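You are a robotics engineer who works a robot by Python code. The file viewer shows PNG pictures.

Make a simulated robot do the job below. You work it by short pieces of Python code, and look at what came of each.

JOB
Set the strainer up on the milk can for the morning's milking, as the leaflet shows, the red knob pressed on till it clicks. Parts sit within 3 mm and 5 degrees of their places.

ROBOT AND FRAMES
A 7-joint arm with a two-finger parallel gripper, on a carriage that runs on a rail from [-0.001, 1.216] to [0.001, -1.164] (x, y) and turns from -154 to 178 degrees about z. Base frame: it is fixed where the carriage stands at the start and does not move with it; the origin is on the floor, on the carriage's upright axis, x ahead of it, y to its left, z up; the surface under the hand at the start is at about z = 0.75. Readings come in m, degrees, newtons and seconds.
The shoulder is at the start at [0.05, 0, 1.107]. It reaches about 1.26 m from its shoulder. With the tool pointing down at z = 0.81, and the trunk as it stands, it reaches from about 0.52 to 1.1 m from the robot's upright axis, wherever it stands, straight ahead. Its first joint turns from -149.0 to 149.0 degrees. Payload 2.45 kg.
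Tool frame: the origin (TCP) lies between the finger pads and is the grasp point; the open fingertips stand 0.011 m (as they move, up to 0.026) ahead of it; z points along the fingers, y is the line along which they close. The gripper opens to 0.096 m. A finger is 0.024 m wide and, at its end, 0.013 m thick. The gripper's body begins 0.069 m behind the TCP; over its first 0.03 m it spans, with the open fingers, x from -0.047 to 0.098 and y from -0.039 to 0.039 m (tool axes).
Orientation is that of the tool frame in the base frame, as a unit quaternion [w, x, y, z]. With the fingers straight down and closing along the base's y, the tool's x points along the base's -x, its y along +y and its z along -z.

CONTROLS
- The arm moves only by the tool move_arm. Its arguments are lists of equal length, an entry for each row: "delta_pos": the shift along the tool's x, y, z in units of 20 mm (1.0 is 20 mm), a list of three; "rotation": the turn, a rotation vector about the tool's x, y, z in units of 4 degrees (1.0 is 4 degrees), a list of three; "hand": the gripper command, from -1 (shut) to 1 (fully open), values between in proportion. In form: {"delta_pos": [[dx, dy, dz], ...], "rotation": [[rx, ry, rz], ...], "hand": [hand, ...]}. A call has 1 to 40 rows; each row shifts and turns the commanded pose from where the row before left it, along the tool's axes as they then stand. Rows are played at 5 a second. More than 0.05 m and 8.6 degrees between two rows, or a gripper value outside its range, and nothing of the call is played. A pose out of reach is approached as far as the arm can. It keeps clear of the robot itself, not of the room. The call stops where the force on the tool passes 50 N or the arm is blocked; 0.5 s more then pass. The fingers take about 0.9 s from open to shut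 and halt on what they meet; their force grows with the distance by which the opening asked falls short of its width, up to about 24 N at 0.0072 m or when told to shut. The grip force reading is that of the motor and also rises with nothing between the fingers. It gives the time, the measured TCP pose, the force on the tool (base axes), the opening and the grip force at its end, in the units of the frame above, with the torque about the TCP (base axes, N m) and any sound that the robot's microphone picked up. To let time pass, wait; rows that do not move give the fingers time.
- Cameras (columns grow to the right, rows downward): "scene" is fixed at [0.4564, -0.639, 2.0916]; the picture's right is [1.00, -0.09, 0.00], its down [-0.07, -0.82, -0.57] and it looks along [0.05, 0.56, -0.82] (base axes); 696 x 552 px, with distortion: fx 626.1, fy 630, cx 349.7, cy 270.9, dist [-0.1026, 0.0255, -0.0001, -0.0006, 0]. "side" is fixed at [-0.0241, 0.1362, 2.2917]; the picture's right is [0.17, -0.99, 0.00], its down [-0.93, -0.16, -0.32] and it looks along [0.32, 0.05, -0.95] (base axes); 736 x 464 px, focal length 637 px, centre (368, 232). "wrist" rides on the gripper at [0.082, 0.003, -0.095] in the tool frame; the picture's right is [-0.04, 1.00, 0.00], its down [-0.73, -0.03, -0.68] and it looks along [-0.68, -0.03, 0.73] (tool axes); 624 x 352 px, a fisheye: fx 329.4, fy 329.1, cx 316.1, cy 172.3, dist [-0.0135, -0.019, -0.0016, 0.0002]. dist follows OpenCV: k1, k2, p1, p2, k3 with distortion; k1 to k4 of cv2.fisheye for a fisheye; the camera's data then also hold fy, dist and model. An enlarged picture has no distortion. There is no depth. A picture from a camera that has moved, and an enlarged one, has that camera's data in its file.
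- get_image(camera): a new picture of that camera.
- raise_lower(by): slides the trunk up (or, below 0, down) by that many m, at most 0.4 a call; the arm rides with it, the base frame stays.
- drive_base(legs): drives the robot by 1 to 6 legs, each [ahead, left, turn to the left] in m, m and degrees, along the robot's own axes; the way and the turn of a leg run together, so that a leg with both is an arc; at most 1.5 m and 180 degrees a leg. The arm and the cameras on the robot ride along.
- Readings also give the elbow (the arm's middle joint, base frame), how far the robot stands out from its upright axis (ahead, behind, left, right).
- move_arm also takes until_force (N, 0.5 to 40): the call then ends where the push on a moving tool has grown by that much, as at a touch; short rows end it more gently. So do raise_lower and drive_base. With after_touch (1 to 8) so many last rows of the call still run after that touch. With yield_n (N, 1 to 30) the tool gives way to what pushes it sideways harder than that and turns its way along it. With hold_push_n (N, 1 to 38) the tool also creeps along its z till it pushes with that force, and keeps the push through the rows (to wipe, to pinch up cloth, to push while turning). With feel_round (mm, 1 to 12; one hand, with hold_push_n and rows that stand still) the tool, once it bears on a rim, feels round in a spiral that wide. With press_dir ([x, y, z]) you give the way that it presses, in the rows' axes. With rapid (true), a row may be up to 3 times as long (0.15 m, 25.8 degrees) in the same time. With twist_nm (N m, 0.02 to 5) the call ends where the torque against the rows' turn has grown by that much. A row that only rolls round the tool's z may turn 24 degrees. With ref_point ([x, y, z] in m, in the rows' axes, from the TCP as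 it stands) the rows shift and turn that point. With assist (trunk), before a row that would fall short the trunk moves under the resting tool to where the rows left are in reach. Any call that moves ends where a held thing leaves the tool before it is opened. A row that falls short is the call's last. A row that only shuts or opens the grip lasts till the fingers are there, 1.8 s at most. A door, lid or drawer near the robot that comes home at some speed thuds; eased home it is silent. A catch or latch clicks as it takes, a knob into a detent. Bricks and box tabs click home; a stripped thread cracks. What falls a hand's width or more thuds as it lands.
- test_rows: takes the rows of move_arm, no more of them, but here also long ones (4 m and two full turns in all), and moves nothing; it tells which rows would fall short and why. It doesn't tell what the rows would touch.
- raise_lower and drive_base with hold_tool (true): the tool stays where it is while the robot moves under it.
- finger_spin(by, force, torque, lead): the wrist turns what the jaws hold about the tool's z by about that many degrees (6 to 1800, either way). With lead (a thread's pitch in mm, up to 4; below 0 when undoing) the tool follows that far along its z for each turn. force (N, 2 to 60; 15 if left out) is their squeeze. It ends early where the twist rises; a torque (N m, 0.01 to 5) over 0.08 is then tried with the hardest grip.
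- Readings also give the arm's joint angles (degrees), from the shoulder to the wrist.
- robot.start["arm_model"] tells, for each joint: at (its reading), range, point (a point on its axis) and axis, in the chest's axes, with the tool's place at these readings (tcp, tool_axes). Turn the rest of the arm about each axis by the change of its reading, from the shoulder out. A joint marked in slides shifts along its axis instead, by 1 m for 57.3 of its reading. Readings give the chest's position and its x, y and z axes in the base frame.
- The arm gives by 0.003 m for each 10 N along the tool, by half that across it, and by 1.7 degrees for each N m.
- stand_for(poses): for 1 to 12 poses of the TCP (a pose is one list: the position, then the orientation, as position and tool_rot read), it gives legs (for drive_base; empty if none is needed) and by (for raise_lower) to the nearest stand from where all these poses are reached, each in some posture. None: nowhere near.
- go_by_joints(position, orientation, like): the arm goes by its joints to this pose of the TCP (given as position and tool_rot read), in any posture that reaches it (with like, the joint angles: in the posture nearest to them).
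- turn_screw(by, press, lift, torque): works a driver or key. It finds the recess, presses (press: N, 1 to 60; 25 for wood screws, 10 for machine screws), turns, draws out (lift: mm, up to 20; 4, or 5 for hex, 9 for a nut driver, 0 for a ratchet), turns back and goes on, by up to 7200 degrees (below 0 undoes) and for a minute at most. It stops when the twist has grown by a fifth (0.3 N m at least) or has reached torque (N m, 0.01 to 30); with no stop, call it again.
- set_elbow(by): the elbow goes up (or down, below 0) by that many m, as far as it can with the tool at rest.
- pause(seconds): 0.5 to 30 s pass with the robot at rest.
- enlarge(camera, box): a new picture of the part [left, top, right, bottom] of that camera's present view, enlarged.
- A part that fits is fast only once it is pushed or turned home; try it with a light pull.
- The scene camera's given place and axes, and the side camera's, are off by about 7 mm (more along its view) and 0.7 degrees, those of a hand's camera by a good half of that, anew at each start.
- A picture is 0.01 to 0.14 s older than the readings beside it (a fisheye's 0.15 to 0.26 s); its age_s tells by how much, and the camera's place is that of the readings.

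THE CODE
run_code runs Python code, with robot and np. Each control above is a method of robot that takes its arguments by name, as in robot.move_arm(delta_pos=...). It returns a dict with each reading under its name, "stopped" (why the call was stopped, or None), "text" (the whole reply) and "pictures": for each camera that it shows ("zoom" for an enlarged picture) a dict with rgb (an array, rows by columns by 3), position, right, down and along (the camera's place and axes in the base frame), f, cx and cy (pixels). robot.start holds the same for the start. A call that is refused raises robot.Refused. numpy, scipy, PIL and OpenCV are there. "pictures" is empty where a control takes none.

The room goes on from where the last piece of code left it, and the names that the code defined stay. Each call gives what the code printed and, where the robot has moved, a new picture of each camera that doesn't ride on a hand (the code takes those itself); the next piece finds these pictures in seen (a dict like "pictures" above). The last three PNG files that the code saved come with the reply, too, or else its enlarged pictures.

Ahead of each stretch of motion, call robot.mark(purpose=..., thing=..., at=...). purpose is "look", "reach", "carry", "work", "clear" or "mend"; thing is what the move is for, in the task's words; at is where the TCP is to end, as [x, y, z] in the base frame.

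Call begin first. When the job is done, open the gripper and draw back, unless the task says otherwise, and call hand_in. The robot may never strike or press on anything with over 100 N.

Request:
begin()

```text
The code runs in /workdir/runs/start0.
clock: 0.0
position: [0.6834, 0.3365, 1.0951]
tool_rot: [0.0, 0.0, 1.0, 0.0]
contact_force: [-0.5, 0.2, -0.3]
moment: [0.04, 0.0, 0.01]
gripper_width: 0.096
gripper_force: 0.2
joint angles: [-28.0, 106.0, 9.5, 6.9, 0.0, -106.0, 28.0]
elbow: [0.5965, 0.2911, 1.2839]
trunk travel left (down, up): [-0.612, 0.098]
robot x, y, heading: [-0.0015, -0.0024, 0.1]
stands out: [0.733, 0.219, 1.426, 1.374]
chest position: [0.0006, 0.0001, 1.1072]
chest axes: [[1.0, 0.0, 0.0], [0.0, 1.0, 0.0], [0.0, 0.0, 1.0]]
at 0 s; pictures: scene, side
```

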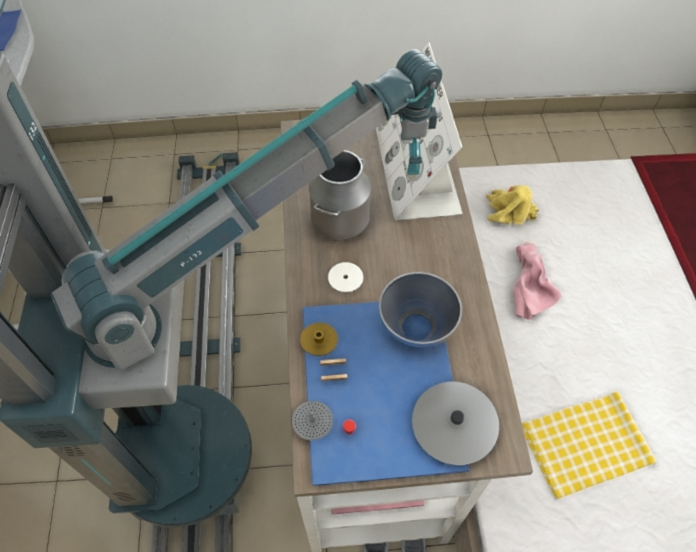

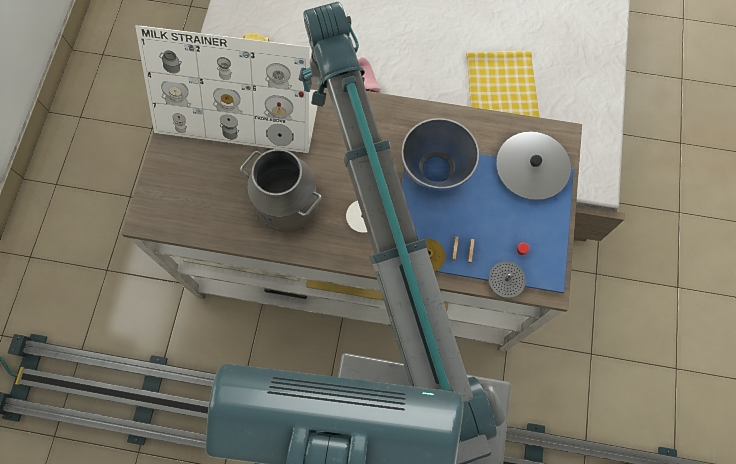

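```python
r=robot.enlarge(camera="side", box=[125,15,325,160])
print(r['text'])
print(robot.start.keys())
print(robot.start['arm_model'])
from PIL import Image
print(r['pictures']['zoom']['rgb'].shape)
```

```text
3.20 times; it has an f, cx and cy of its own
dict_keys(['stopped', 'text', 'clock', 'position', 'tool_rot', 'contact_force', 'moment', 'gripper_width', 'gripper_force', 'joint angles', 'elbow', 'trunk travel left (down, up)', 'robot x, y, heading', 'stands out', 'chest position', 'chest axes', 'pictures', 'arm_model'])
{'at': [-28.01, 105.99, 9.5, 6.85, 0.0, -105.99, 28.0], 'range': [[-147.0, 147.0], [38.0, 138.0], [0.0, 17.0], [0.0, 17.0], [-164.0, 164.0], [-115.0, 115.0], [-172.0, 172.0]], 'point': [[0.05, 0.0, -0.13], [0.05, 0.0, 0.0], [0.4793, 0.2283, 0.1393], [0.5977, 0.2913, 0.1778], [0.5977, 0.2913, 0.1778], [0.6826, 0.3365, 0.2053], [0.6826, 0.3365, 0.1403]], 'axis': [[0.0, 0.0, -1.0], [0.4696, -0.8829, 0.0], [0.8487, 0.4514, 0.2754], [0.8487, 0.4514, 0.2754], [0.8487, 0.4514, 0.2754], [0.4696, -0.8829, 0.0001], [0.0001, 0.0, -1.0]], 'slides': [False, False, True, True, False, False, False], 'tcp': [0.6826, 0.3365, -0.0113], 'tool_axes': [[-1.0, 0.0, -0.0001], [0.0, 1.0, 0.0], [0.0001, 0.0, -1.0]]}
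(464, 736, 3)
at 0 s; pictures: 002_zoom.png
```

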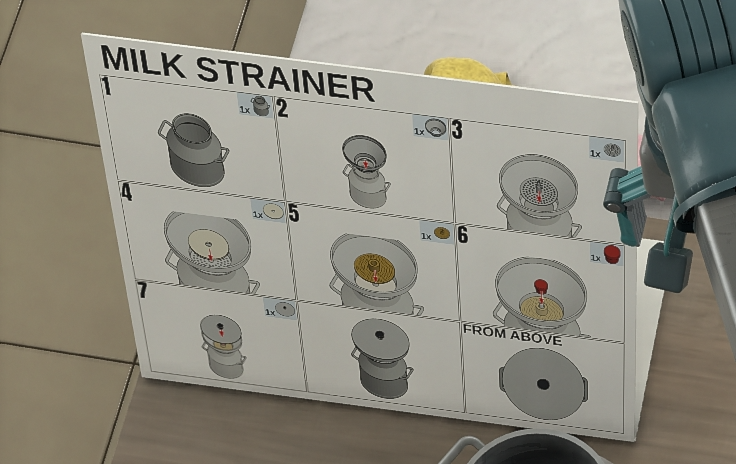

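```python
def zoom(cam, box, name=None):
    r=robot.enlarge(camera=cam, box=box)
    p=r['pictures']['zoom']
    if name: Image.fromarray(p['rgb']).save(name)
    return p
zoom("side",[190,38,310,100],'a.png')
zoom("side",[140,68,260,128],'b.png')
zoom("side",[200,78,320,155],'c.png')
```

```text
at 0 s; pictures: a.png, b.png, c.png
```

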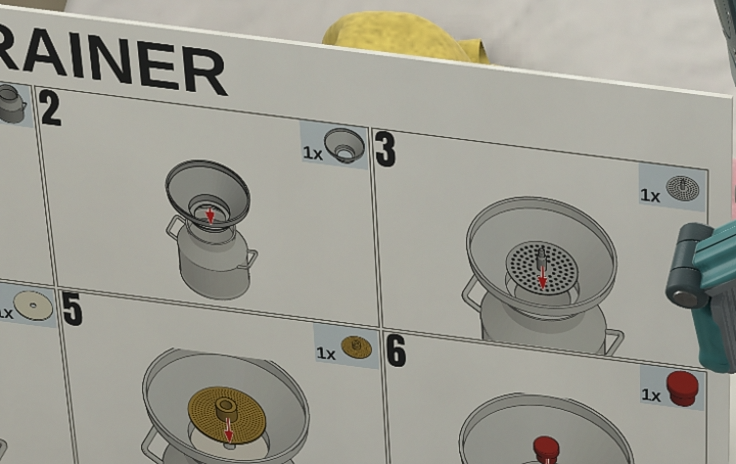

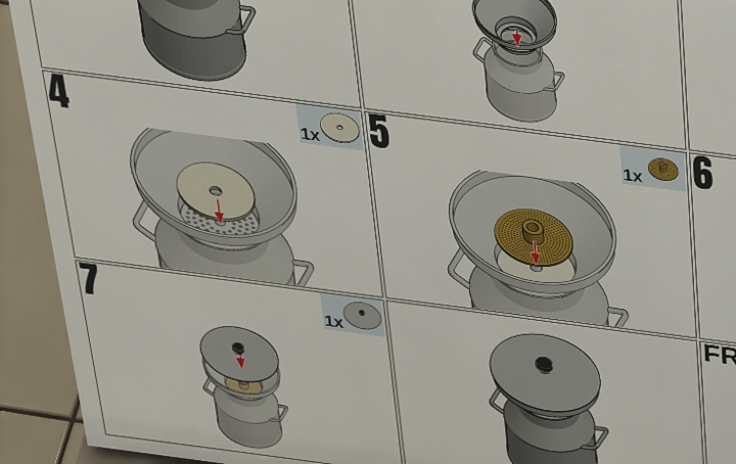

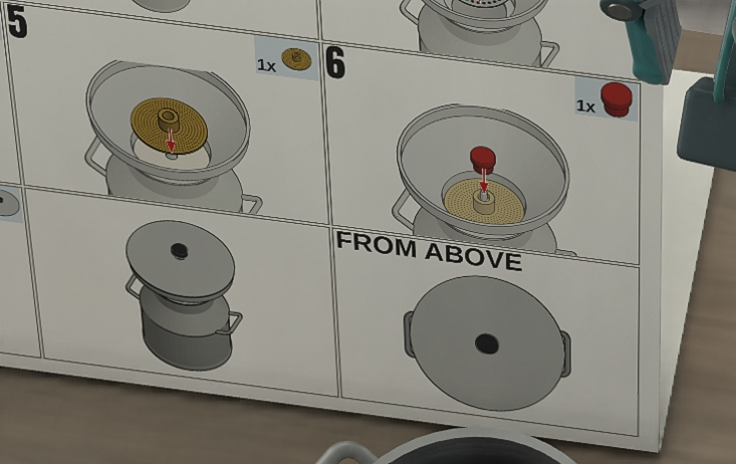

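```python
zoom("scene",[280,310,380,390],'a.png')
zoom("scene",[280,380,380,460],'b.png')
zoom("scene",[365,260,485,360],'c.png')
```

```text
at 0 s; pictures: a.png, b.png, c.png
```

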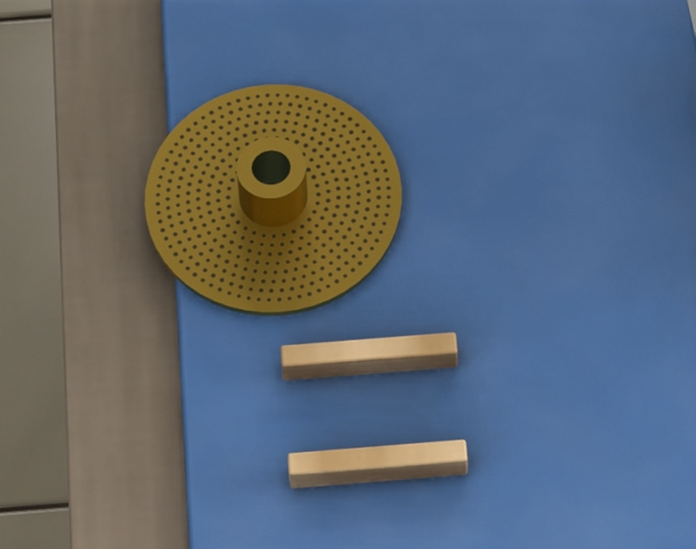

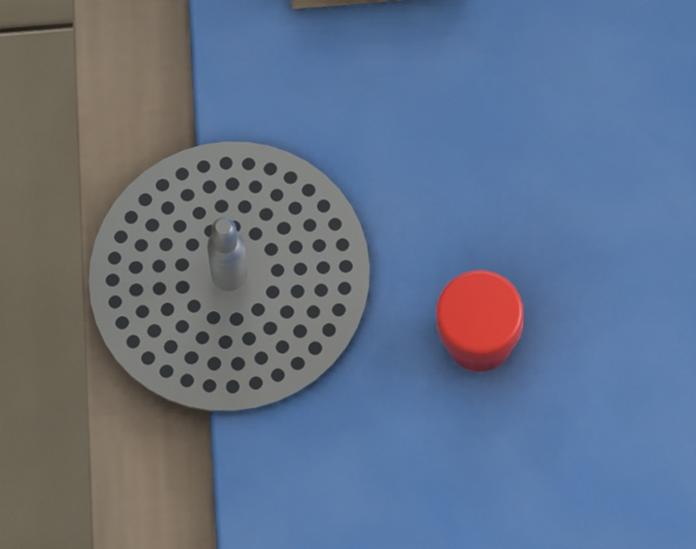

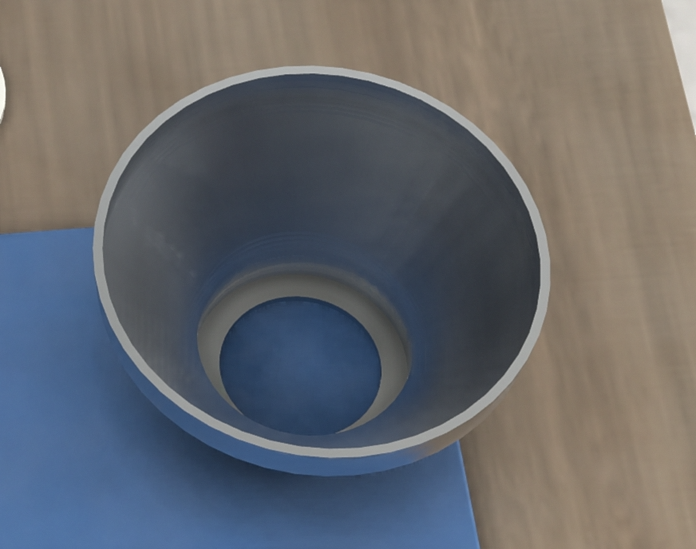

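```python
zoom("scene",[305,245,390,310],'a.png')
zoom("scene",[285,140,405,250],'b.png')
zoom("scene",[395,370,515,475],'c.png')
```

```text
at 0 s; pictures: a.png, b.png, c.png
```

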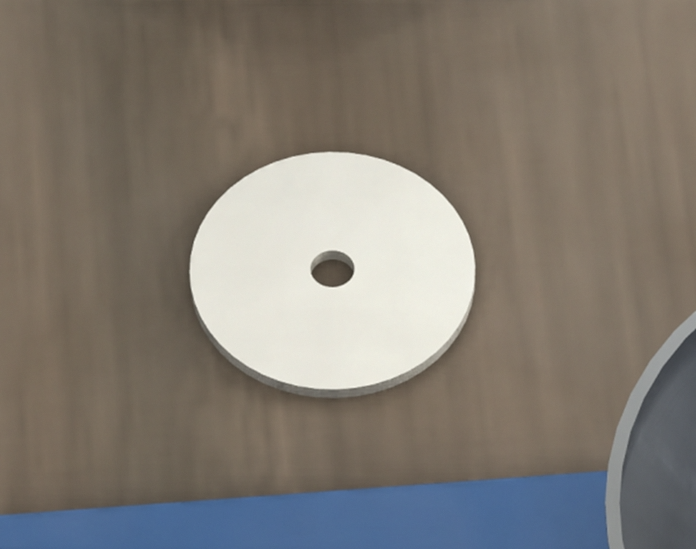

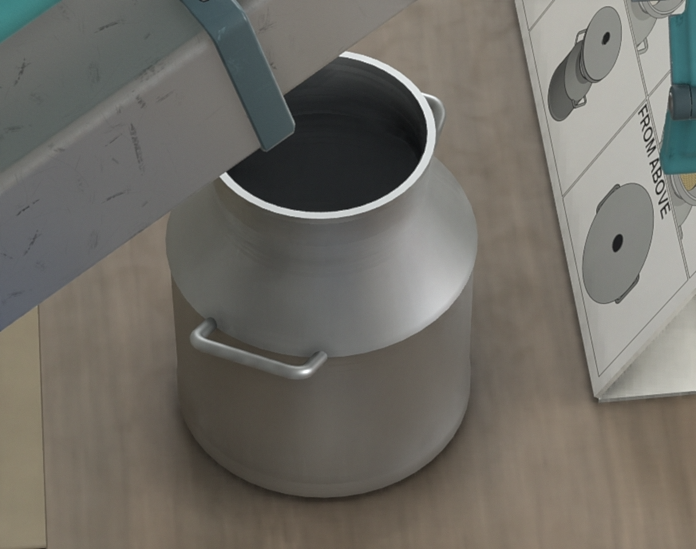

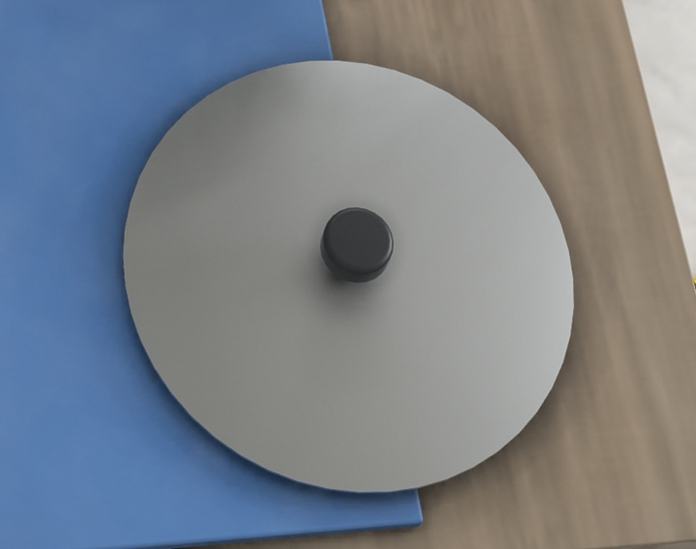

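```python
zoom("side",[225,135,385,240],'a.png')
zoom("side",[390,105,590,215],'b.png')
zoom("side",[410,220,550,305],'c.png')
```

```text
at 0 s; pictures: a.png, b.png, c.png
```

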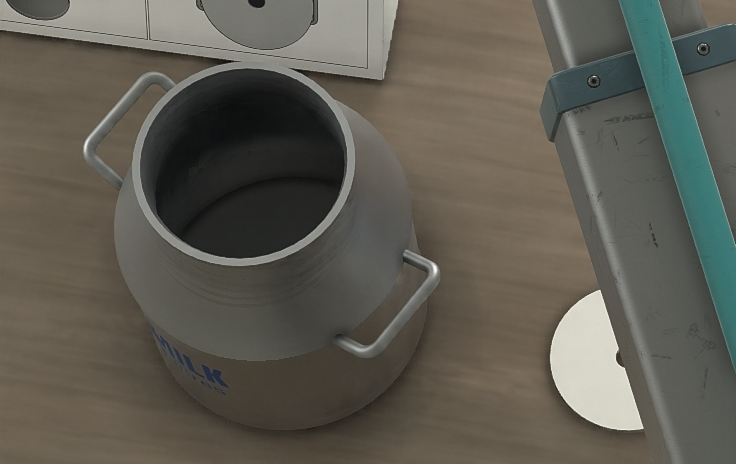

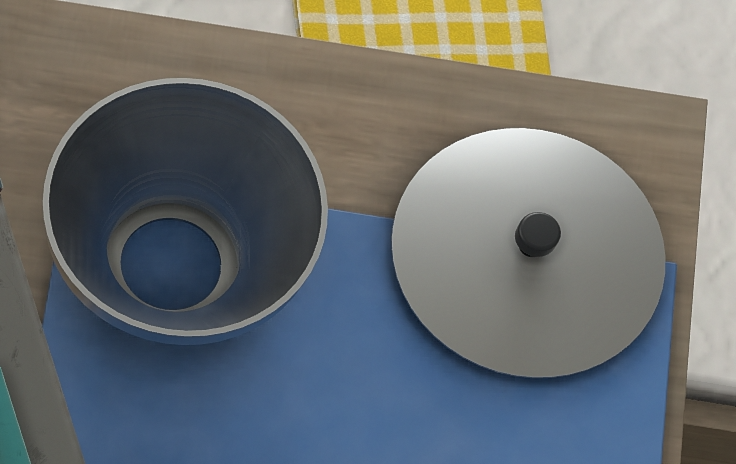

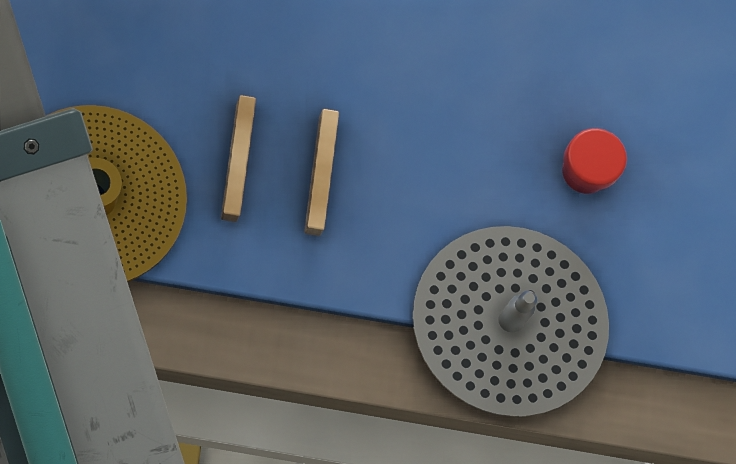

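```python
r=robot.get_image(camera="wrist")
p=r['pictures']['wrist']
print({k:v for k,v in p.items() if k!='rgb'})
Image.fromarray(p['rgb']).resize((1248,704),Image.LANCZOS).save('a.png')
for c in ['scene','side']:
    print({k:v for k,v in robot.start['pictures'][c].items() if k!='rgb'})
```

```text
{'position': array([0.5998, 0.3395, 1.1906]), 'right': array([ 4.010e-02,  9.992e-01, -1.000e-04]), 'down': array([ 0.7339, -0.0293,  0.6786]), 'along': array([ 0.6781, -0.0274, -0.7345]), 'f': 329.4, 'cx': 316.1, 'cy': 172.3, 'fy': 329.1, 'dist': array([-0.0135, -0.019 , -0.0016,  0.0002]), 'model': 'fisheye', 'age_s': 0.196}
{'position': array([ 0.4564, -0.639 ,  2.0916]), 'right': array([ 0.996 , -0.0892,  0.    ]), 'down': array([-0.0735, -0.8208, -0.5665]), 'along': array([ 0.0505,  0.5642, -0.8241]), 'f': 626.1, 'cx': 349.7, 'cy': 270.9, 'fy': 630.0, 'dist': array([-1.026e-01,  2.550e-02, -1.000e-04, -6.000e-04,  0.000e+00]), 'model': 'radial', 'age_s': 0.045}
{'position': array([-0.0241,  0.1362,  2.2917]), 'right': array([ 0.1682, -0.9857,  0.    ]), 'down': array([-0.9334, -0.1593, -0.3214]), 'along': array([ 0.3168,  0.0541, -0.9469]), 'f': 637.4, 'cx': 368.0, 'cy': 232.0, 'age_s': 0.028}
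at 0 s; pictures: a.png
```

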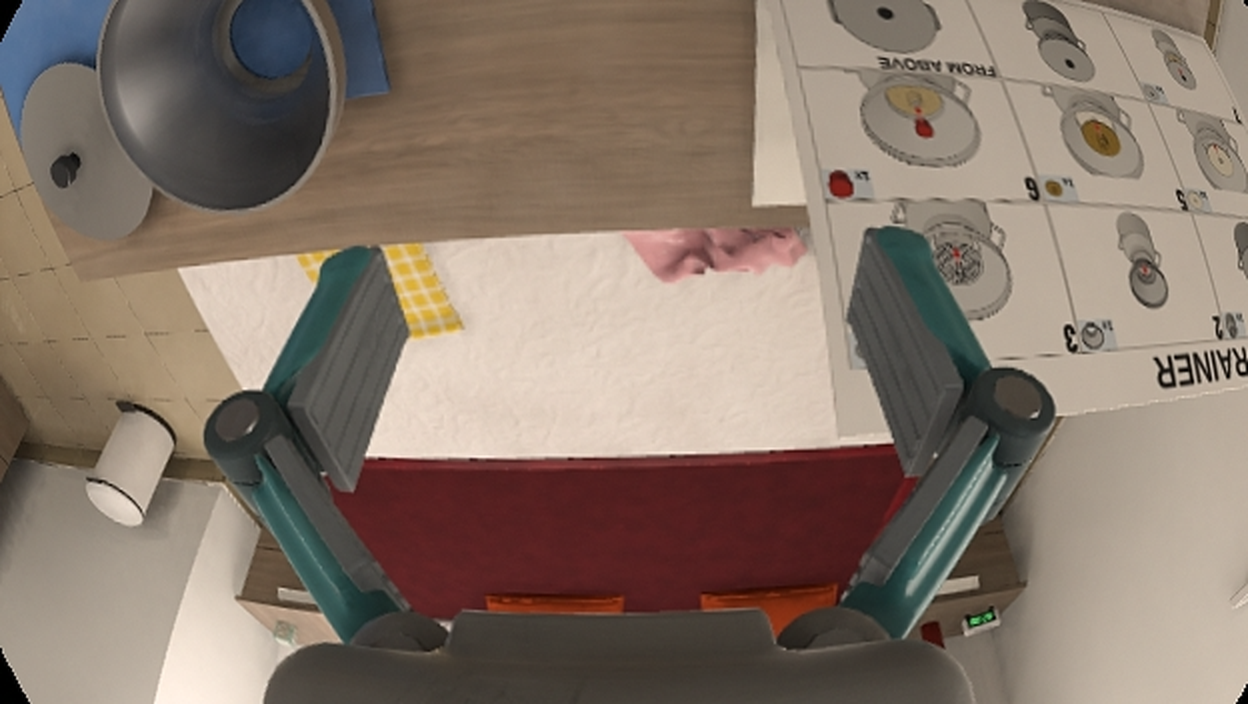

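```python
import cv2, pickle
from scipy.spatial.transform import Rotation as Rot
from scipy.optimize import least_squares
from scipy import ndimage as ndi
def camR(p): return np.array([p['right'],p['down'],p['along']],float)
def orth(R):
    u,s,vt=np.linalg.svd(R); return u@vt
def proj(p,X):
    X=np.atleast_2d(np.array(X,float)); c=(X-p['position'])@orth(camR(p)).T
    fx=p['f']; fy=p.get('fy',fx); m=p.get('model')
    x=c[:,0]/c[:,2]; y=c[:,1]/c[:,2]
    if m=='fisheye':
        rr=np.hypot(c[:,0],c[:,1]); th=np.arctan2(rr,c[:,2]); k=p['dist']
        td=th*(1+k[0]*th**2+k[1]*th**4+k[2]*th**6+k[3]*th**8)
        x=c[:,0]/np.maximum(rr,1e-12)*td; y=c[:,1]/np.maximum(rr,1e-12)*td
    elif m=='radial':
        k1,k2,p1,p2,k3=p['dist']; r2=x*x+y*y; g=1+k1*r2+k2*r2**2+k3*r2**3
        x,y=x*g+2*p1*x*y+p2*(r2+2*x*x), y*g+p1*(r2+2*y*y)+2*p2*x*y
    return np.c_[fx*x+p['cx'],fy*y+p['cy']]
def rays(p,uv):
    uv=np.atleast_2d(np.array(uv,float)); fx=p['f']; fy=p.get('fy',fx); m=p.get('model')
    x=(uv[:,0]-p['cx'])/fx; y=(uv[:,1]-p['cy'])/fy
    if m=='fisheye':
        td=np.hypot(x,y); th=td.copy(); k=p['dist']
        for i in range(30): th=td/(1+k[0]*th**2+k[1]*th**4+k[2]*th**6+k[3]*th**8)
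        s=np.sin(th)/np.maximum(td,1e-12); c=np.c_[x*s,y*s,np.cos(th)]
    else:
        if m=='radial':
            K=np.array([[fx,0,p['cx']],[0,fy,p['cy']],[0,0,1]])
            q=cv2.undistortPoints(uv[:,None,:],K,np.array(p['dist']))[:,0]; x,y=q[:,0],q[:,1]
        c=np.c_[x,y,np.ones(len(x))]
    d=c@orth(camR(p)); return d/np.linalg.norm(d,axis=1)[:,None]
def onz(p,uv,z):
    d=rays(p,uv); t=(z-p['position'][2])/d[:,2]; return p['position']+d*t[:,None]
def tri(obs):
    A=np.zeros((3,3));b=np.zeros(3); L=[]
    for p,uv in obs:
        d=rays(p,uv)[0]; M=np.eye(3)-np.outer(d,d); A+=M; b+=M@p['position']; L.append((M,p['position']))
    X=np.linalg.solve(A,b); return X,[float(np.linalg.norm(M@(X-o))) for M,o in L]
Z={}
for n,c,b in [('brassS','scene',[280,310,380,390]),('perfS','scene',[280,380,380,460]),('bowlS','scene',[365,260,485,360]),('filtS','scene',[305,245,390,310]),('canS','scene',[285,140,405,250]),('lidS','scene',[395,370,515,475]),
 ('canD','side',[225,135,385,240]),('bowlD','side',[390,105,590,215]),('perfD','side',[410,220,550,305])]:
    Z[n]=zoom(c,b)
print({k:v for k,v in Z['canS'].items() if k!='rgb'})
W0=p
np.set_printoptions(precision=4,suppress=True)
for n,o in dict(knob=[(Z['perfS'],(480,312)),(Z['perfD'],(596,157))],
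  pin=[(Z['perfS'],(224,226)),(Z['perfD'],(528,296))],
  perf=[(Z['perfS'],(229.5,275)),(Z['perfD'],(511,320))],
  lidknob=[(Z['lidS'],(358,240)),(Z['bowlD'],(539,233))],
  bowlrim=[(Z['bowlS'],(321,259)),(Z['bowlD'],(185,206))],
  bowlhole=[(Z['bowlS'],(300,368)),(Z['bowlD'],(171,264))],
  canrim=[(Z['canS'],(323,132)),(Z['canD'],(244,163))],
  filt=[(Z['filtS'],(332,269)),(Z['canD'],(628,357))],
  brasstop=[(Z['brassS'],(271,167)),(Z['perfD'],(96,181))],
  stick1=[(Z['brassS'],(455,334)),(Z['perfD'],(240,96))],
  stick2=[(Z['brassS'],(289,472)),(Z['perfD'],(323,230))],
  ).items(): print(n,*tri(o))
zoom('scene',[370,30,480,200],'a.png');zoom('side',[270,0,400,125],'b.png')
```

```text
{'position': array([ 0.4564, -0.639 ,  2.0916]), 'right': array([ 0.996 , -0.0892,  0.    ]), 'down': array([-0.0735, -0.8208, -0.5665]), 'along': array([ 0.0505,  0.5642, -0.8241]), 'f': 3124.2, 'cx': 371.4, 'cy': 652.6, 'age_s': 0.045}
knob [ 0.4971 -0.1587  0.8068] [0.0019275455615359622, 0.0019275455615358186]
pin [ 0.4192 -0.1307  0.8259] [0.00162538208329608, 0.0016253820832959982]
perf [ 0.4188 -0.1313  0.7857] [0.0018354593108365815, 0.0018354593108366546]
lidknob [ 0.7284 -0.1667  0.8255] [0.001754755711180968, 0.001754755711181074]
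bowlrim [0.6807 0.0775 0.8783] [0.0009435383663806412, 0.0009435383663804557]
bowlhole [0.68   0.0774 0.7871] [0.0010099773721166687, 0.0010099773721168022]
canrim [0.5275 0.4402 0.9688] [0.0020328182572823296, 0.002032818257282471]
filt [0.5236 0.2408 0.7805] [0.0013306596995358727, 0.001330659699535868]
brasstop [0.4461 0.0681 0.8068] [0.0014585815451223355, 0.0014585815451223932]
stick1 [0.5032 0.0065 0.7937] [0.0016327605229029902, 0.0016327605229029467]
stick2 [ 0.4445 -0.0393  0.795 ] [0.001985555635450407, 0.0019855556354503867]
at 0 s; pictures: a.png, b.png
```

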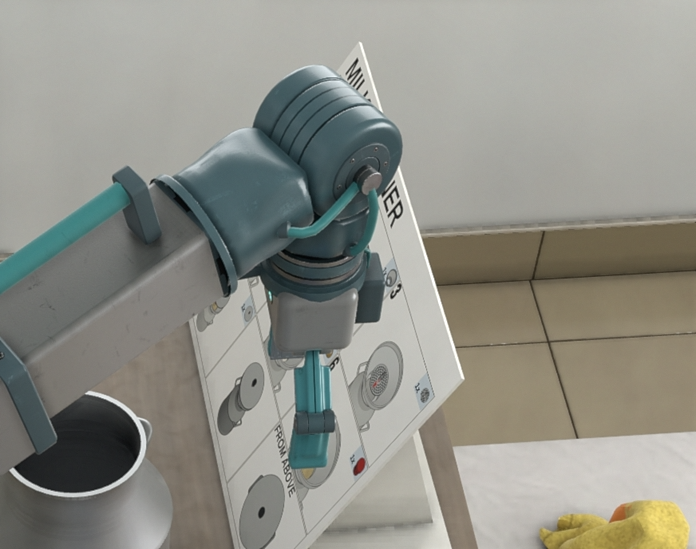

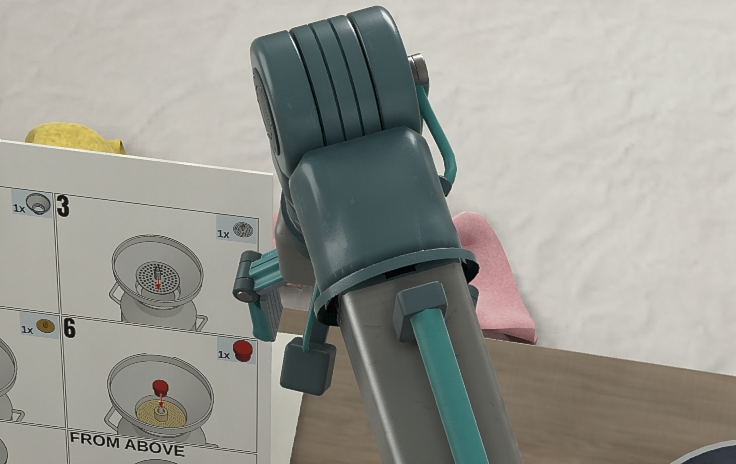

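```python
Z['w0a']=zoom('wrist',[0,0,240,150],'a.png')
Z['w0b']=zoom('wrist',[360,0,624,230],'b.png')
Z['w0c']=zoom('wrist',[80,90,560,340],'c.png')
for k in ['w0a','w0b','w0c']: print({a:v for a,v in Z[k].items() if a!='rgb'},Z[k]['rgb'].shape)
def dia(p,u1,u2,z):
    a=onz(p,[u1,u2],z); return np.linalg.norm(a[0]-a[1])
print('filter',dia(Z['filtS'],(190,269),(475.5,269),0.78),'hole',dia(Z['filtS'],(310.5,269),(354.5,269),0.78))
print('perf',dia(Z['perfS'],(90,275),(370,275),0.785),'pin',dia(Z['perfS'],(209,255),(246,255),0.81),dia(Z['perfS'],(213,232),(237,232),0.82))
print('brass',dia(Z['brassS'],(145,197),(402,197),0.785),'hub',dia(Z['brassS'],(236,167),(306,167),0.807),dia(Z['brassS'],(252,167),(290.5,167),0.807))
print('knob',dia(Z['perfS'],(437,315),(523,315),0.805))
print('bowl',dia(Z['bowlS'],(94,259),(550,259),0.878),dia(Z['bowlS'],(104,259),(540,259),0.878),'hole',dia(Z['bowlS'],(219,368),(381,368),0.787),'throat',dia(Z['bowlS'],(197,345),(412,345),0.80))
print('can',dia(Z['canD'],(133,163),(355,163),0.969),dia(Z['canD'],(140,163),(347,163),0.969))
print('lid',dia(Z['lidS'],(123,275),(574,275),0.79),dia(Z['lidS'],(323,243),(394,243),0.825))
```

```text
{'position': array([0.5998, 0.3395, 1.1906]), 'right': array([ 0.0401,  0.9992, -0.0001]), 'down': array([ 0.7339, -0.0293,  0.6786]), 'along': array([ 0.6781, -0.0274, -0.7345]), 'f': 300.7, 'cx': 644.6, 'cy': 644.6, 'age_s': 0.196} (624, 624, 3)
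{'position': array([0.5998, 0.3395, 1.1906]), 'right': array([ 0.0401,  0.9992, -0.0001]), 'down': array([ 0.7339, -0.0293,  0.6786]), 'along': array([ 0.6781, -0.0274, -0.7345]), 'f': 257.8, 'cx': 71.0, 'cy': 552.6, 'age_s': 0.196} (624, 624, 3)
{'position': array([0.5998, 0.3395, 1.1906]), 'right': array([ 0.0401,  0.9992, -0.0001]), 'down': array([ 0.7339, -0.0293,  0.6786]), 'along': array([ 0.6781, -0.0274, -0.7345]), 'f': 294.6, 'cx': 303.2, 'cy': 249.4, 'age_s': 0.196} (624, 624, 3)
filter 0.088177440098115 hole 0.01358951792818358
perf 0.09003563259649516 pin 0.01170255110379581 0.007555909695635178
brass 0.08831848848998024 hub 0.02375676565645185 0.013066221095255733
knob 0.02707947186548414
bowl 0.18802793724586922 0.17978109789297259 hole 0.07033274781389345 throat 0.0928151336085834
can 0.1137271034404299 0.10604284032493948
lid 0.19115076555301852 0.029457159360958187
at 0 s; pictures: a.png, b.png, c.png
```

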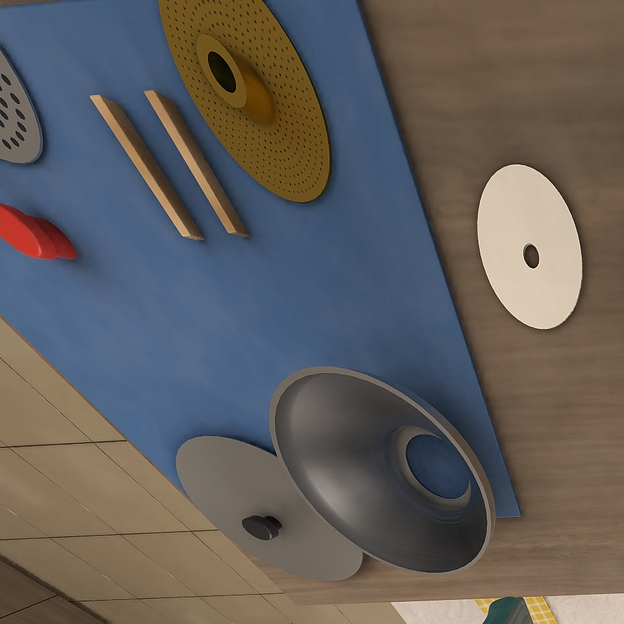

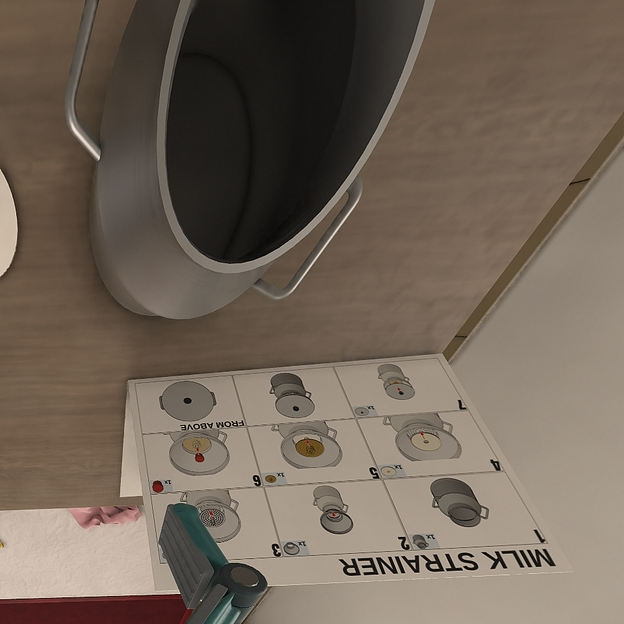

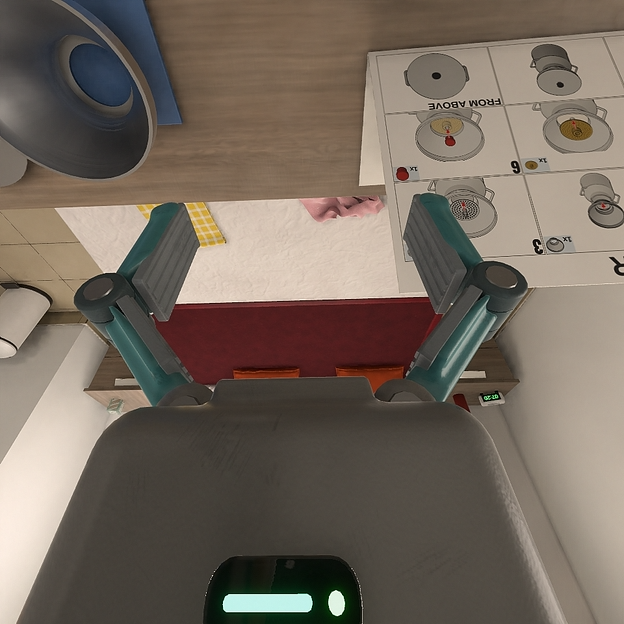

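```python
Z['w0d']=zoom('wrist',[40,0,200,115],'a.png')
Z['armS']=zoom('scene',[385,110,445,185],'b.png')
Z['armD']=zoom('side',[290,55,350,110],'c.png')
```

```text
at 0 s; pictures: a.png, b.png, c.png
```

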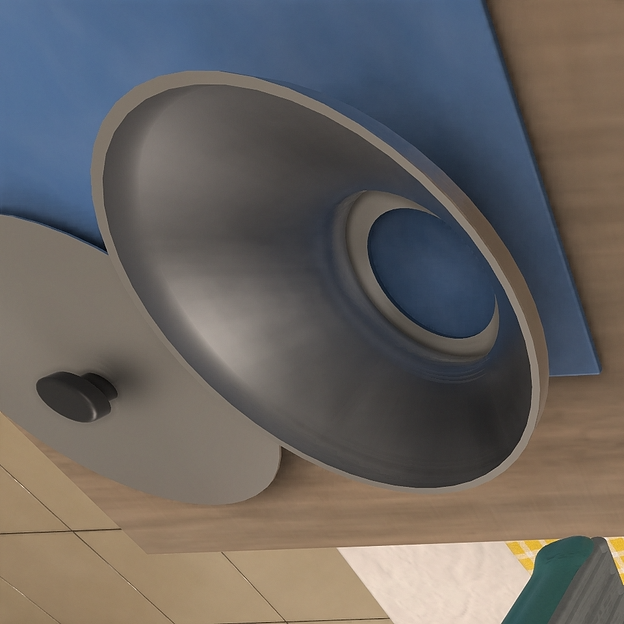

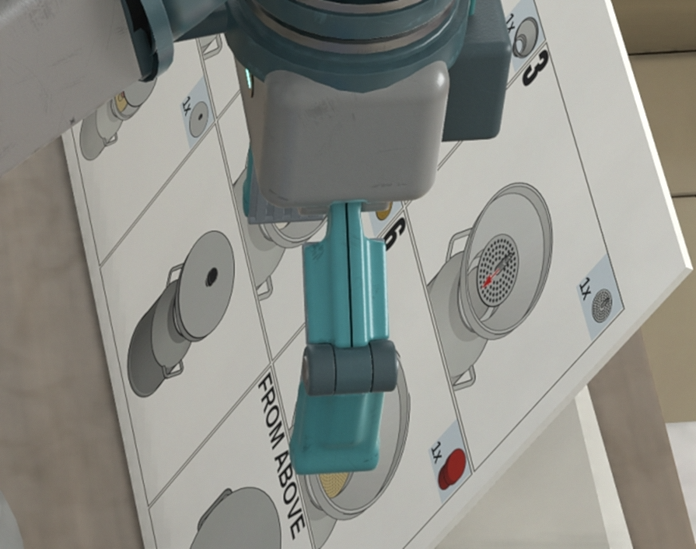

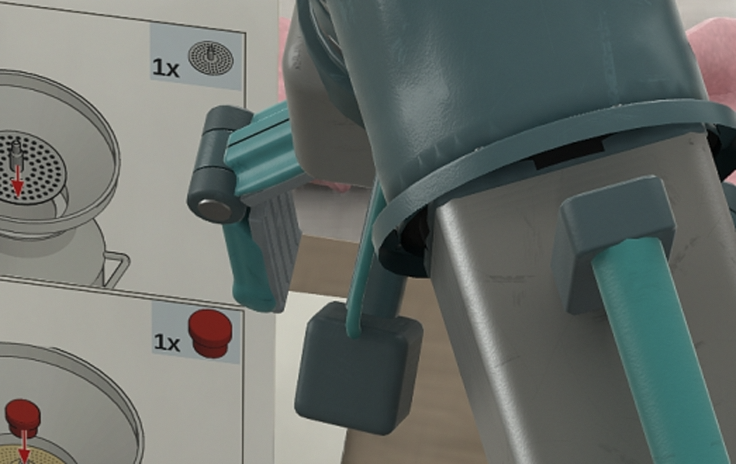

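```python
CORR={'scene':np.zeros(6),'side':np.zeros(6),'wrist':np.zeros(6)}
def ctype(p):
    if abs(p['position'][2]-2.0916)<1e-3: return 'scene'
    if abs(p['position'][2]-2.2917)<1e-3: return 'side'
    return 'wrist'
def fix(p,corr=None,extra=None):
    c=(corr or CORR)[ctype(p)]; R=orth(camR(p)); q=dict(p)
    if extra is not None: c=c+extra
    q['position']=p['position']+R.T@c[:3]; R2=Rot.from_rotvec(c[3:]).as_matrix()@R
    q['right'],q['down'],q['along']=R2; return q
def circ(c,r,n=120,a0=0,a1=360):
    a=np.radians(np.linspace(a0,a1,n,endpoint=False)); return np.array(c)[:3]+r*np.c_[np.cos(a),np.sin(a),0*a]
def edges(q,c,r,w=6,n=90,a0=0,a1=360,sign=0,thr=4,sig=0.8):
    P=proj(q,circ(c,r,n,a0,a1)); P2=proj(q,circ(c,r,n,a0+0.2,a1+0.2)); T=P2-P; T/=np.linalg.norm(T,axis=1)[:,None]
    N=np.c_[T[:,1],-T[:,0]]; Po=proj(q,circ(c,r*1.01,n,a0,a1))-P; N*=np.sign((N*Po).sum(1))[:,None]
    im=ndi.gaussian_filter(q['rgb'].astype(float),(sig,sig,0)); H,Wd=im.shape[:2]; s=np.arange(-w,w+.01,0.25); out=[]
    for p0,n0 in zip(P,N):
        pts=p0+s[:,None]*n0
        if pts.min()<2 or pts[:,0].max()>Wd-3 or pts[:,1].max()>H-3: continue
        v=np.stack([ndi.map_coordinates(im[...,k],[pts[:,1],pts[:,0]],order=1) for k in range(3)],1)
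        g=np.gradient(v,0.25,axis=0); g=ndi.gaussian_filter1d(g,2,axis=0)
        m=np.linalg.norm(g,axis=1)/1.73 if sign==0 else sign*g.mean(1)
        i=m.argmax()
        if 0<i<len(s)-1 and m[i]>thr: out.append(pts[i])
    return np.array(out).reshape(-1,2)
PTS=dict(
 knob=[('perfS',(480,312)),('perfD',(596,157))],
 pin=[('perfS',(224,226)),('perfD',(528,296))],
 lidknob=[('lidS',(358,240)),('bowlD',(539,233)),('w0d',(66,399))],
 filt=[('filtS',(332.5,268.5)),('w0a',(531,256))],
 brasstop=[('brassS',(271,167)),('w0a',(222.5,72))],
 matc=[('lidS',(421,523)),('bowlD',(676,263))],
 leafc=[('canS',(596,401)),('canD',(383,79)),('w0b',(128,380)),('w0c',(367.5,53))],
 dot=[('canS',(617.5,242.5)),('w0b',(187.5,401.5)),('w0c',(436.5,76))],
 dot2=[('canS',(606,38)),('armS',(212,277)),('w0c',(562,83.5))],
 cap=[('armD',(215,210)),('w0c',(501,279))],
 tabc=[('bowlD',(707.5,99.5)),('w0d',(148,553))],
)
CIR={}
CEST={}
GROUP={} # picture -> pose group for pose noise
PRI=[]
def BA(verbose=True):
    pn=list(PTS); cn=list(CIR)
    gs=sorted(set(k[:-1] for k in Z if k[0]=='w'))
    x0=np.r_[CORR['scene'],CORR['side'],CORR['wrist'],np.zeros(6*len(gs)),np.concatenate([tri([(fix(Z[k]),uv) for k,uv in PTS[n]])[0] for n in pn]),np.concatenate([CEST[n] for n in cn]) if cn else []]
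    o=18+6*len(gs)
    def res(x,det=False):
        C={'scene':x[:6],'side':x[6:12],'wrist':x[12:18]}; F={}
        def f(k):
            if k not in F: F[k]=fix(Z[k],C,x[18+6*gs.index(k[:-1]):][:6] if k[0]=='w' else None)
            return F[k]
        R=[x[:6]/np.r_[.005,.005,.008,[np.radians(.5)]*3],x[6:12]/np.r_[.005,.005,.008,[np.radians(.5)]*3],x[12:18]/np.r_[.003,.003,.004,[np.radians(.3)]*3],x[18:o]/np.tile(np.r_[[.0003]*3,[np.radians(.05)]*3],len(gs))]; D={}
        Pd={n:x[o+3*i:][:3] for i,n in enumerate(pn)}; Cd={n:x[o+3*len(pn)+4*i:][:4] for i,n in enumerate(cn)}
        for n in pn:
            for k,uv in PTS[n]:
                e=proj(f(k),Pd[n])[0]-uv; R.append(e/1.2); D[n,k]=e
        for n in cn:
            c=Cd[n]
            for k,uv in CIR[n].items():
                q=f(k); X=onz(q,uv,c[2]); d=X-c[:3]; d*=c[3]/np.linalg.norm(d,axis=1)[:,None]
                P=proj(q,c[:3]+d); T=proj(q,c[:3]+d+0.001*np.c_[-d[:,1],d[:,0],0*d[:,0]])-P; T/=np.linalg.norm(T,axis=1)[:,None]
                e=(uv-P)[:,0]*T[:,1]-(uv-P)[:,1]*T[:,0]; D[n,k]=(len(e),np.median(abs(e)))
                e=np.sign(e)*np.sqrt(np.log1p((e/0.7)**2)); R.append(e*np.sqrt(15/max(len(e),15)))
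        for fn in PRI: R.append(np.atleast_1d(fn(Pd,Cd,f)))
        if det: return D,Pd,Cd
        return np.concatenate(R)
    s=least_squares(res,x0,x_scale=0.001,max_nfev=40); x=s.x
    CORR.update({'scene':x[:6],'side':x[6:12],'wrist':x[12:18]})
    D,Pd,Cd=res(x,True); CEST.update(Cd)
    sd=np.sqrt(np.diag(np.linalg.inv(s.jac.T@s.jac)))
    if verbose:
        for i,c in enumerate(CORR): print(c,(CORR[c][:3]*1000).round(1),np.degrees(CORR[c][3:]).round(2),'sd',(sd[6*i:][:3]*1000).round(1),np.degrees(sd[6*i+3:][:3]).round(2))
        for i,n in enumerate(pn): print(n,Pd[n],(sd[o+3*i:][:3]*1000).round(1),[(k,D[n,k].round(1).tolist()) for k,_ in PTS[n]])
        for i,n in enumerate(cn): print(n,Cd[n],(sd[o+3*len(pn)+4*i:][:4]*1000).round(1),[(k,D[n,k][0],round(D[n,k][1],2)) for k in CIR[n]])
    return Pd
PE=BA()
def draw(k,cs,name,pts=None,s=1):
    p=Z[k] if isinstance(k,str) else k
    q=fix(p); im=cv2.resize(p['rgb'],None,fx=s,fy=s,interpolation=cv2.INTER_CUBIC).copy()
    for c in cs:
        for u in proj(q,circ(c,c[3],72)):
            if abs(u).max()<5000: cv2.circle(im,tuple(np.round((u+.5)*s-.5).astype(int).tolist()),1,(0,255,0),-1)
    if pts is not None:
        for u in pts: cv2.circle(im,tuple(np.round((np.array(u)+.5)*s-.5).astype(int).tolist()),1,(255,0,255),-1)
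    Image.fromarray(im).save(name)
for n,o in dict(perf=[('perfS',(229.5,275)),('perfD',(511,320))],
  bowlrim=[('bowlS',(321,254)),('bowlD',(185,204))],
  bowlhole=[('bowlS',(300,368)),('bowlD',(171,264))],
  lid=[('lidS',(348,271)),('bowlD',(528,250))],
  canrim=[('canS',(323,130)),('canD',(244,162))]).items():
    PE[n]=tri([(fix(Z[k]),uv) for k,uv in o])[0]; print(n,PE[n])
```

```text
scene [-0.9  1.9 -3.1] [0.33 0.   0.07] sd [4.5 4.5 6. ] [0.2  0.2  0.28]
side [ 2.5 -3.3  3.3] [0.31 0.11 0.18] sd [4.4 4.4 5.9] [0.19 0.19 0.23]
wrist [ 1.4 -0.7 -1.4] [ 0.32  0.21 -0.04] sd [2.8 2.8 3.8] [0.25 0.23 0.23]
knob [ 0.4977 -0.1622  0.7885] [4.  3.9 5.1] [('perfS', [-0.4, 0.3]), ('perfD', [-0.2, -0.7])]
pin [ 0.4188 -0.1342  0.8088] [3.9 3.9 4.9] [('perfS', [0.3, -0.2]), ('perfD', [0.1, 0.4])]
lidknob [ 0.7325 -0.1692  0.805 ] [4.3 3.9 5.1] [('lidS', [-0.5, 0.5]), ('bowlD', [-0.4, -1.4]), ('w0d', [-0.0, -0.3])]
filt [0.524  0.2421 0.7601] [3.8 3.5 5.3] [('filtS', [0.1, 0.0]), ('w0a', [0.1, -0.2])]
brasstop [0.4455 0.0671 0.7879] [3.8 3.6 5. ] [('brassS', [-0.1, -0.0]), ('w0a', [-0.0, 0.1])]
matc [ 0.7454 -0.2763  0.7629] [4.6 4.3 5.8] [('lidS', [0.5, -0.4]), ('bowlD', [0.3, 1.1])]
leafc [0.6734 0.4166 0.7567] [4.2 3.9 6.2] [('canS', [0.3, -0.4]), ('canD', [-0.2, 0.8]), ('w0b', [-0.8, 0.7]), ('w0c', [-0.1, 0.0])]
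dot [0.6925 0.4926 0.7988] [4.4 4.7 7.3] [('canS', [0.2, -0.1]), ('w0b', [0.0, -0.6]), ('w0c', [-0.1, 0.1])]
dot2 [0.7035 0.633  0.8144] [ 5.3 10.7 12.8] [('canS', [-0.0, 0.3]), ('armS', [-0.3, 0.0]), ('w0c', [0.3, 0.9])]
cap [0.6628 0.3934 1.1365] [4.  3.4 4.3] [('armD', [0.2, -0.2]), ('w0c', [0.2, -0.2])]
tabc [ 0.8854 -0.2919  0.7534] [5.1 4.7 5.8] [('bowlD', [-0.0, 0.3]), ('w0d', [0.0, 0.4])]
perf [ 0.4183 -0.1349  0.7677]
bowlrim [0.6825 0.0775 0.8635]
bowlhole [0.6823 0.077  0.7667]
lid [ 0.7334 -0.17    0.7719]
canrim [0.5271 0.442  0.9542]
at 0 s; pictures: none, as the robot has not moved
```

```python
CEST.update(perf=np.r_[PE['perf'],.045],filtc=np.r_[PE['filt'],.0447],brass=np.r_[.4455,.0671,.7665,.0447],bowlO=np.r_[PE['bowlrim'],.0945],bowlI=np.r_[PE['bowlrim'],.0905],
 hole=np.r_[PE['bowlhole'],.0353],canO=np.r_[PE['canrim'],.0572],canI=np.r_[PE['canrim'],.0533],lid=np.r_[PE['lid'],.0955])
def addc(n,k,w=4,**kw):
    e=edges(fix(Z[k]),CEST[n],CEST[n][3],w=w,**kw); CIR.setdefault(n,{})[k]=e; return e
def show(k,name,s=1):
    pts=[CIR[n][k] for n in CIR if k in CIR[n]]
    draw(k,[CEST[n] for n in CIR if k in CIR[n]],name,np.concatenate(pts) if pts else None,s)
SPEC=[('perf','perfS',{}),('perf','perfD',{}),('filtc','filtS',dict(sign=-1)),('filtc','w0a',dict(sign=-1)),('filtc','canD',dict(sign=-1,a0=20,a1=170)),('brass','brassS',{}),('brass','w0a',{}),('brass','perfD',dict(a0=-130,a1=10)),
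('bowlO','bowlS',dict(sign=-1)),('bowlO','bowlD',dict(sign=-1)),('bowlO','w0d',{}),('bowlI','bowlS',dict(sign=1)),('bowlI','bowlD',dict(sign=1)),('bowlI','w0d',dict(sign=1)),
('hole','bowlS',dict(a0=-40,a1=200)),('hole','bowlD',dict(a0=-150,a1=150)),('hole','w0d',dict(a0=-170,a1=30)),
('canO','canS',dict(sign=-1,a0=-160,a1=60)),('canI','canS',dict(sign=1,a0=-160,a1=60)),('canI','canD',dict(sign=1)),('canO','canD',dict(sign=-1,a0=50,a1=300)),('canI','w0b',dict(sign=1)),
('lid','lidS',{}),('lid','bowlD',{}),('lid','w0a',dict(a0=150,a1=370))]
for it in range(2):
    for n,k,kw in SPEC: addc(n,k,w=5 if it==0 else 2.5,**kw)
    PE=BA(it==1)
show('w0d','a.png');show('canD','b.png');show('bowlS','c.png')
```

```text
scene [ 0.5  3.8 -3.3] [ 0.2  -0.05  0.12] sd [3.4 3.1 5.6] [0.08 0.12 0.16]
side [ 0.4 -2.4  4.6] [0.18 0.1  0.14] sd [3.1 2.9 5.5] [0.08 0.09 0.18]
wrist [ 1.3 -0.4 -2.3] [ 0.72 -0.03 -0.25] sd [2.6 2.5 3.5] [0.09 0.14 0.15]
knob [ 0.5008 -0.1602  0.7861] [2.9 3.  4.5] [('perfS', [-0.4, 0.3]), ('perfD', [-0.2, -0.6])]
pin [ 0.4217 -0.1322  0.8062] [2.8 3.  4.4] [('perfS', [0.4, -0.3]), ('perfD', [0.2, 0.7])]
lidknob [ 0.7356 -0.1676  0.804 ] [3.2 3.2 4.4] [('lidS', [-1.1, 0.4]), ('bowlD', [0.2, -1.4]), ('w0d', [0.3, 0.3])]
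filt [0.527  0.2442 0.7597] [2.9 2.7 4.7] [('filtS', [-0.0, -0.0]), ('w0a', [-0.0, 0.1])]
brasstop [0.4484 0.0692 0.7865] [2.8 2.6 4.4] [('brassS', [-0.3, -0.1]), ('w0a', [-0.1, 0.3])]
matc [ 0.7489 -0.2746  0.7609] [3.4 3.5 4.8] [('lidS', [0.5, -0.4]), ('bowlD', [0.3, 1.0])]
leafc [0.6765 0.419  0.7567] [3.3 3.  4.8] [('canS', [0.2, -0.4]), ('canD', [-0.3, 0.7]), ('w0b', [-0.9, 0.7]), ('w0c', [-0.2, -0.0])]
dot [0.6958 0.4959 0.7981] [3.5 3.6 5.3] [('canS', [0.2, -0.1]), ('w0b', [0.0, -0.6]), ('w0c', [-0.1, 0.0])]
dot2 [0.7075 0.6403 0.8103] [3.8 6.3 7.2] [('canS', [0.1, 0.2]), ('armS', [-0.2, -0.1]), ('w0c', [0.2, 0.4])]
cap [0.6652 0.3956 1.1362] [3.1 2.7 3.4] [('armD', [0.3, -0.2]), ('w0c', [0.2, -0.3])]
tabc [ 0.8886 -0.2901  0.7526] [3.8 3.9 4.8] [('bowlD', [-0.0, 0.2]), ('w0d', [0.0, 0.3])]
perf [ 0.4212 -0.1325  0.7659  0.0457] [2.8 3.  4.4 0.2] [('perfS', 90, np.float64(0.04)), ('perfD', 90, np.float64(0.01))]
filtc [0.5268 0.2442 0.7598 0.0447] [2.9 2.6 4.5 0.2] [('filtS', 88, np.float64(0.04)), ('w0a', 90, np.float64(0.13)), ('canD', 84, np.float64(0.02))]
brass [0.4483 0.069  0.7659 0.0447] [2.8 2.6 4.5 0.2] [('brassS', 90, np.float64(0.04)), ('w0a', 65, np.float64(0.09)), ('perfD', 90, np.float64(0.02))]
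bowlO [0.6857 0.0798 0.862  0.0952] [3.  2.6 4.1 0.5] [('bowlS', 90, np.float64(0.21)), ('bowlD', 90, np.float64(0.03)), ('w0d', 66, np.float64(0.17))]
bowlI [0.6857 0.0798 0.862  0.0911] [3.  2.6 4.1 0.4] [('bowlS', 90, np.float64(0.04)), ('bowlD', 90, np.float64(0.23)), ('w0d', 90, np.float64(0.12))]
hole [0.6856 0.0798 0.7667 0.0356] [3.  2.7 4.5 0.2] [('bowlS', 90, np.float64(0.0)), ('bowlD', 90, np.float64(0.03)), ('w0d', 90, np.float64(0.07))]
canO [0.5289 0.4443 0.9536 0.0575] [3.  2.8 3.9 0.3] [('canS', 86, np.float64(0.03)), ('canD', 90, np.float64(0.05))]
canI [0.5289 0.4443 0.9537 0.0533] [3.  2.8 3.9 0.3] [('canS', 88, np.float64(0.01)), ('canD', 90, np.float64(0.04)), ('w0b', 52, np.float64(0.14))]
lid [ 0.736  -0.1675  0.7724  0.0963] [3.2 3.2 4.5 0.5] [('lidS', 90, np.float64(0.04)), ('bowlD', 90, np.float64(0.02)), ('w0a', 61, np.float64(0.16))]
at 0 s; pictures: a.png, b.png, c.png
```

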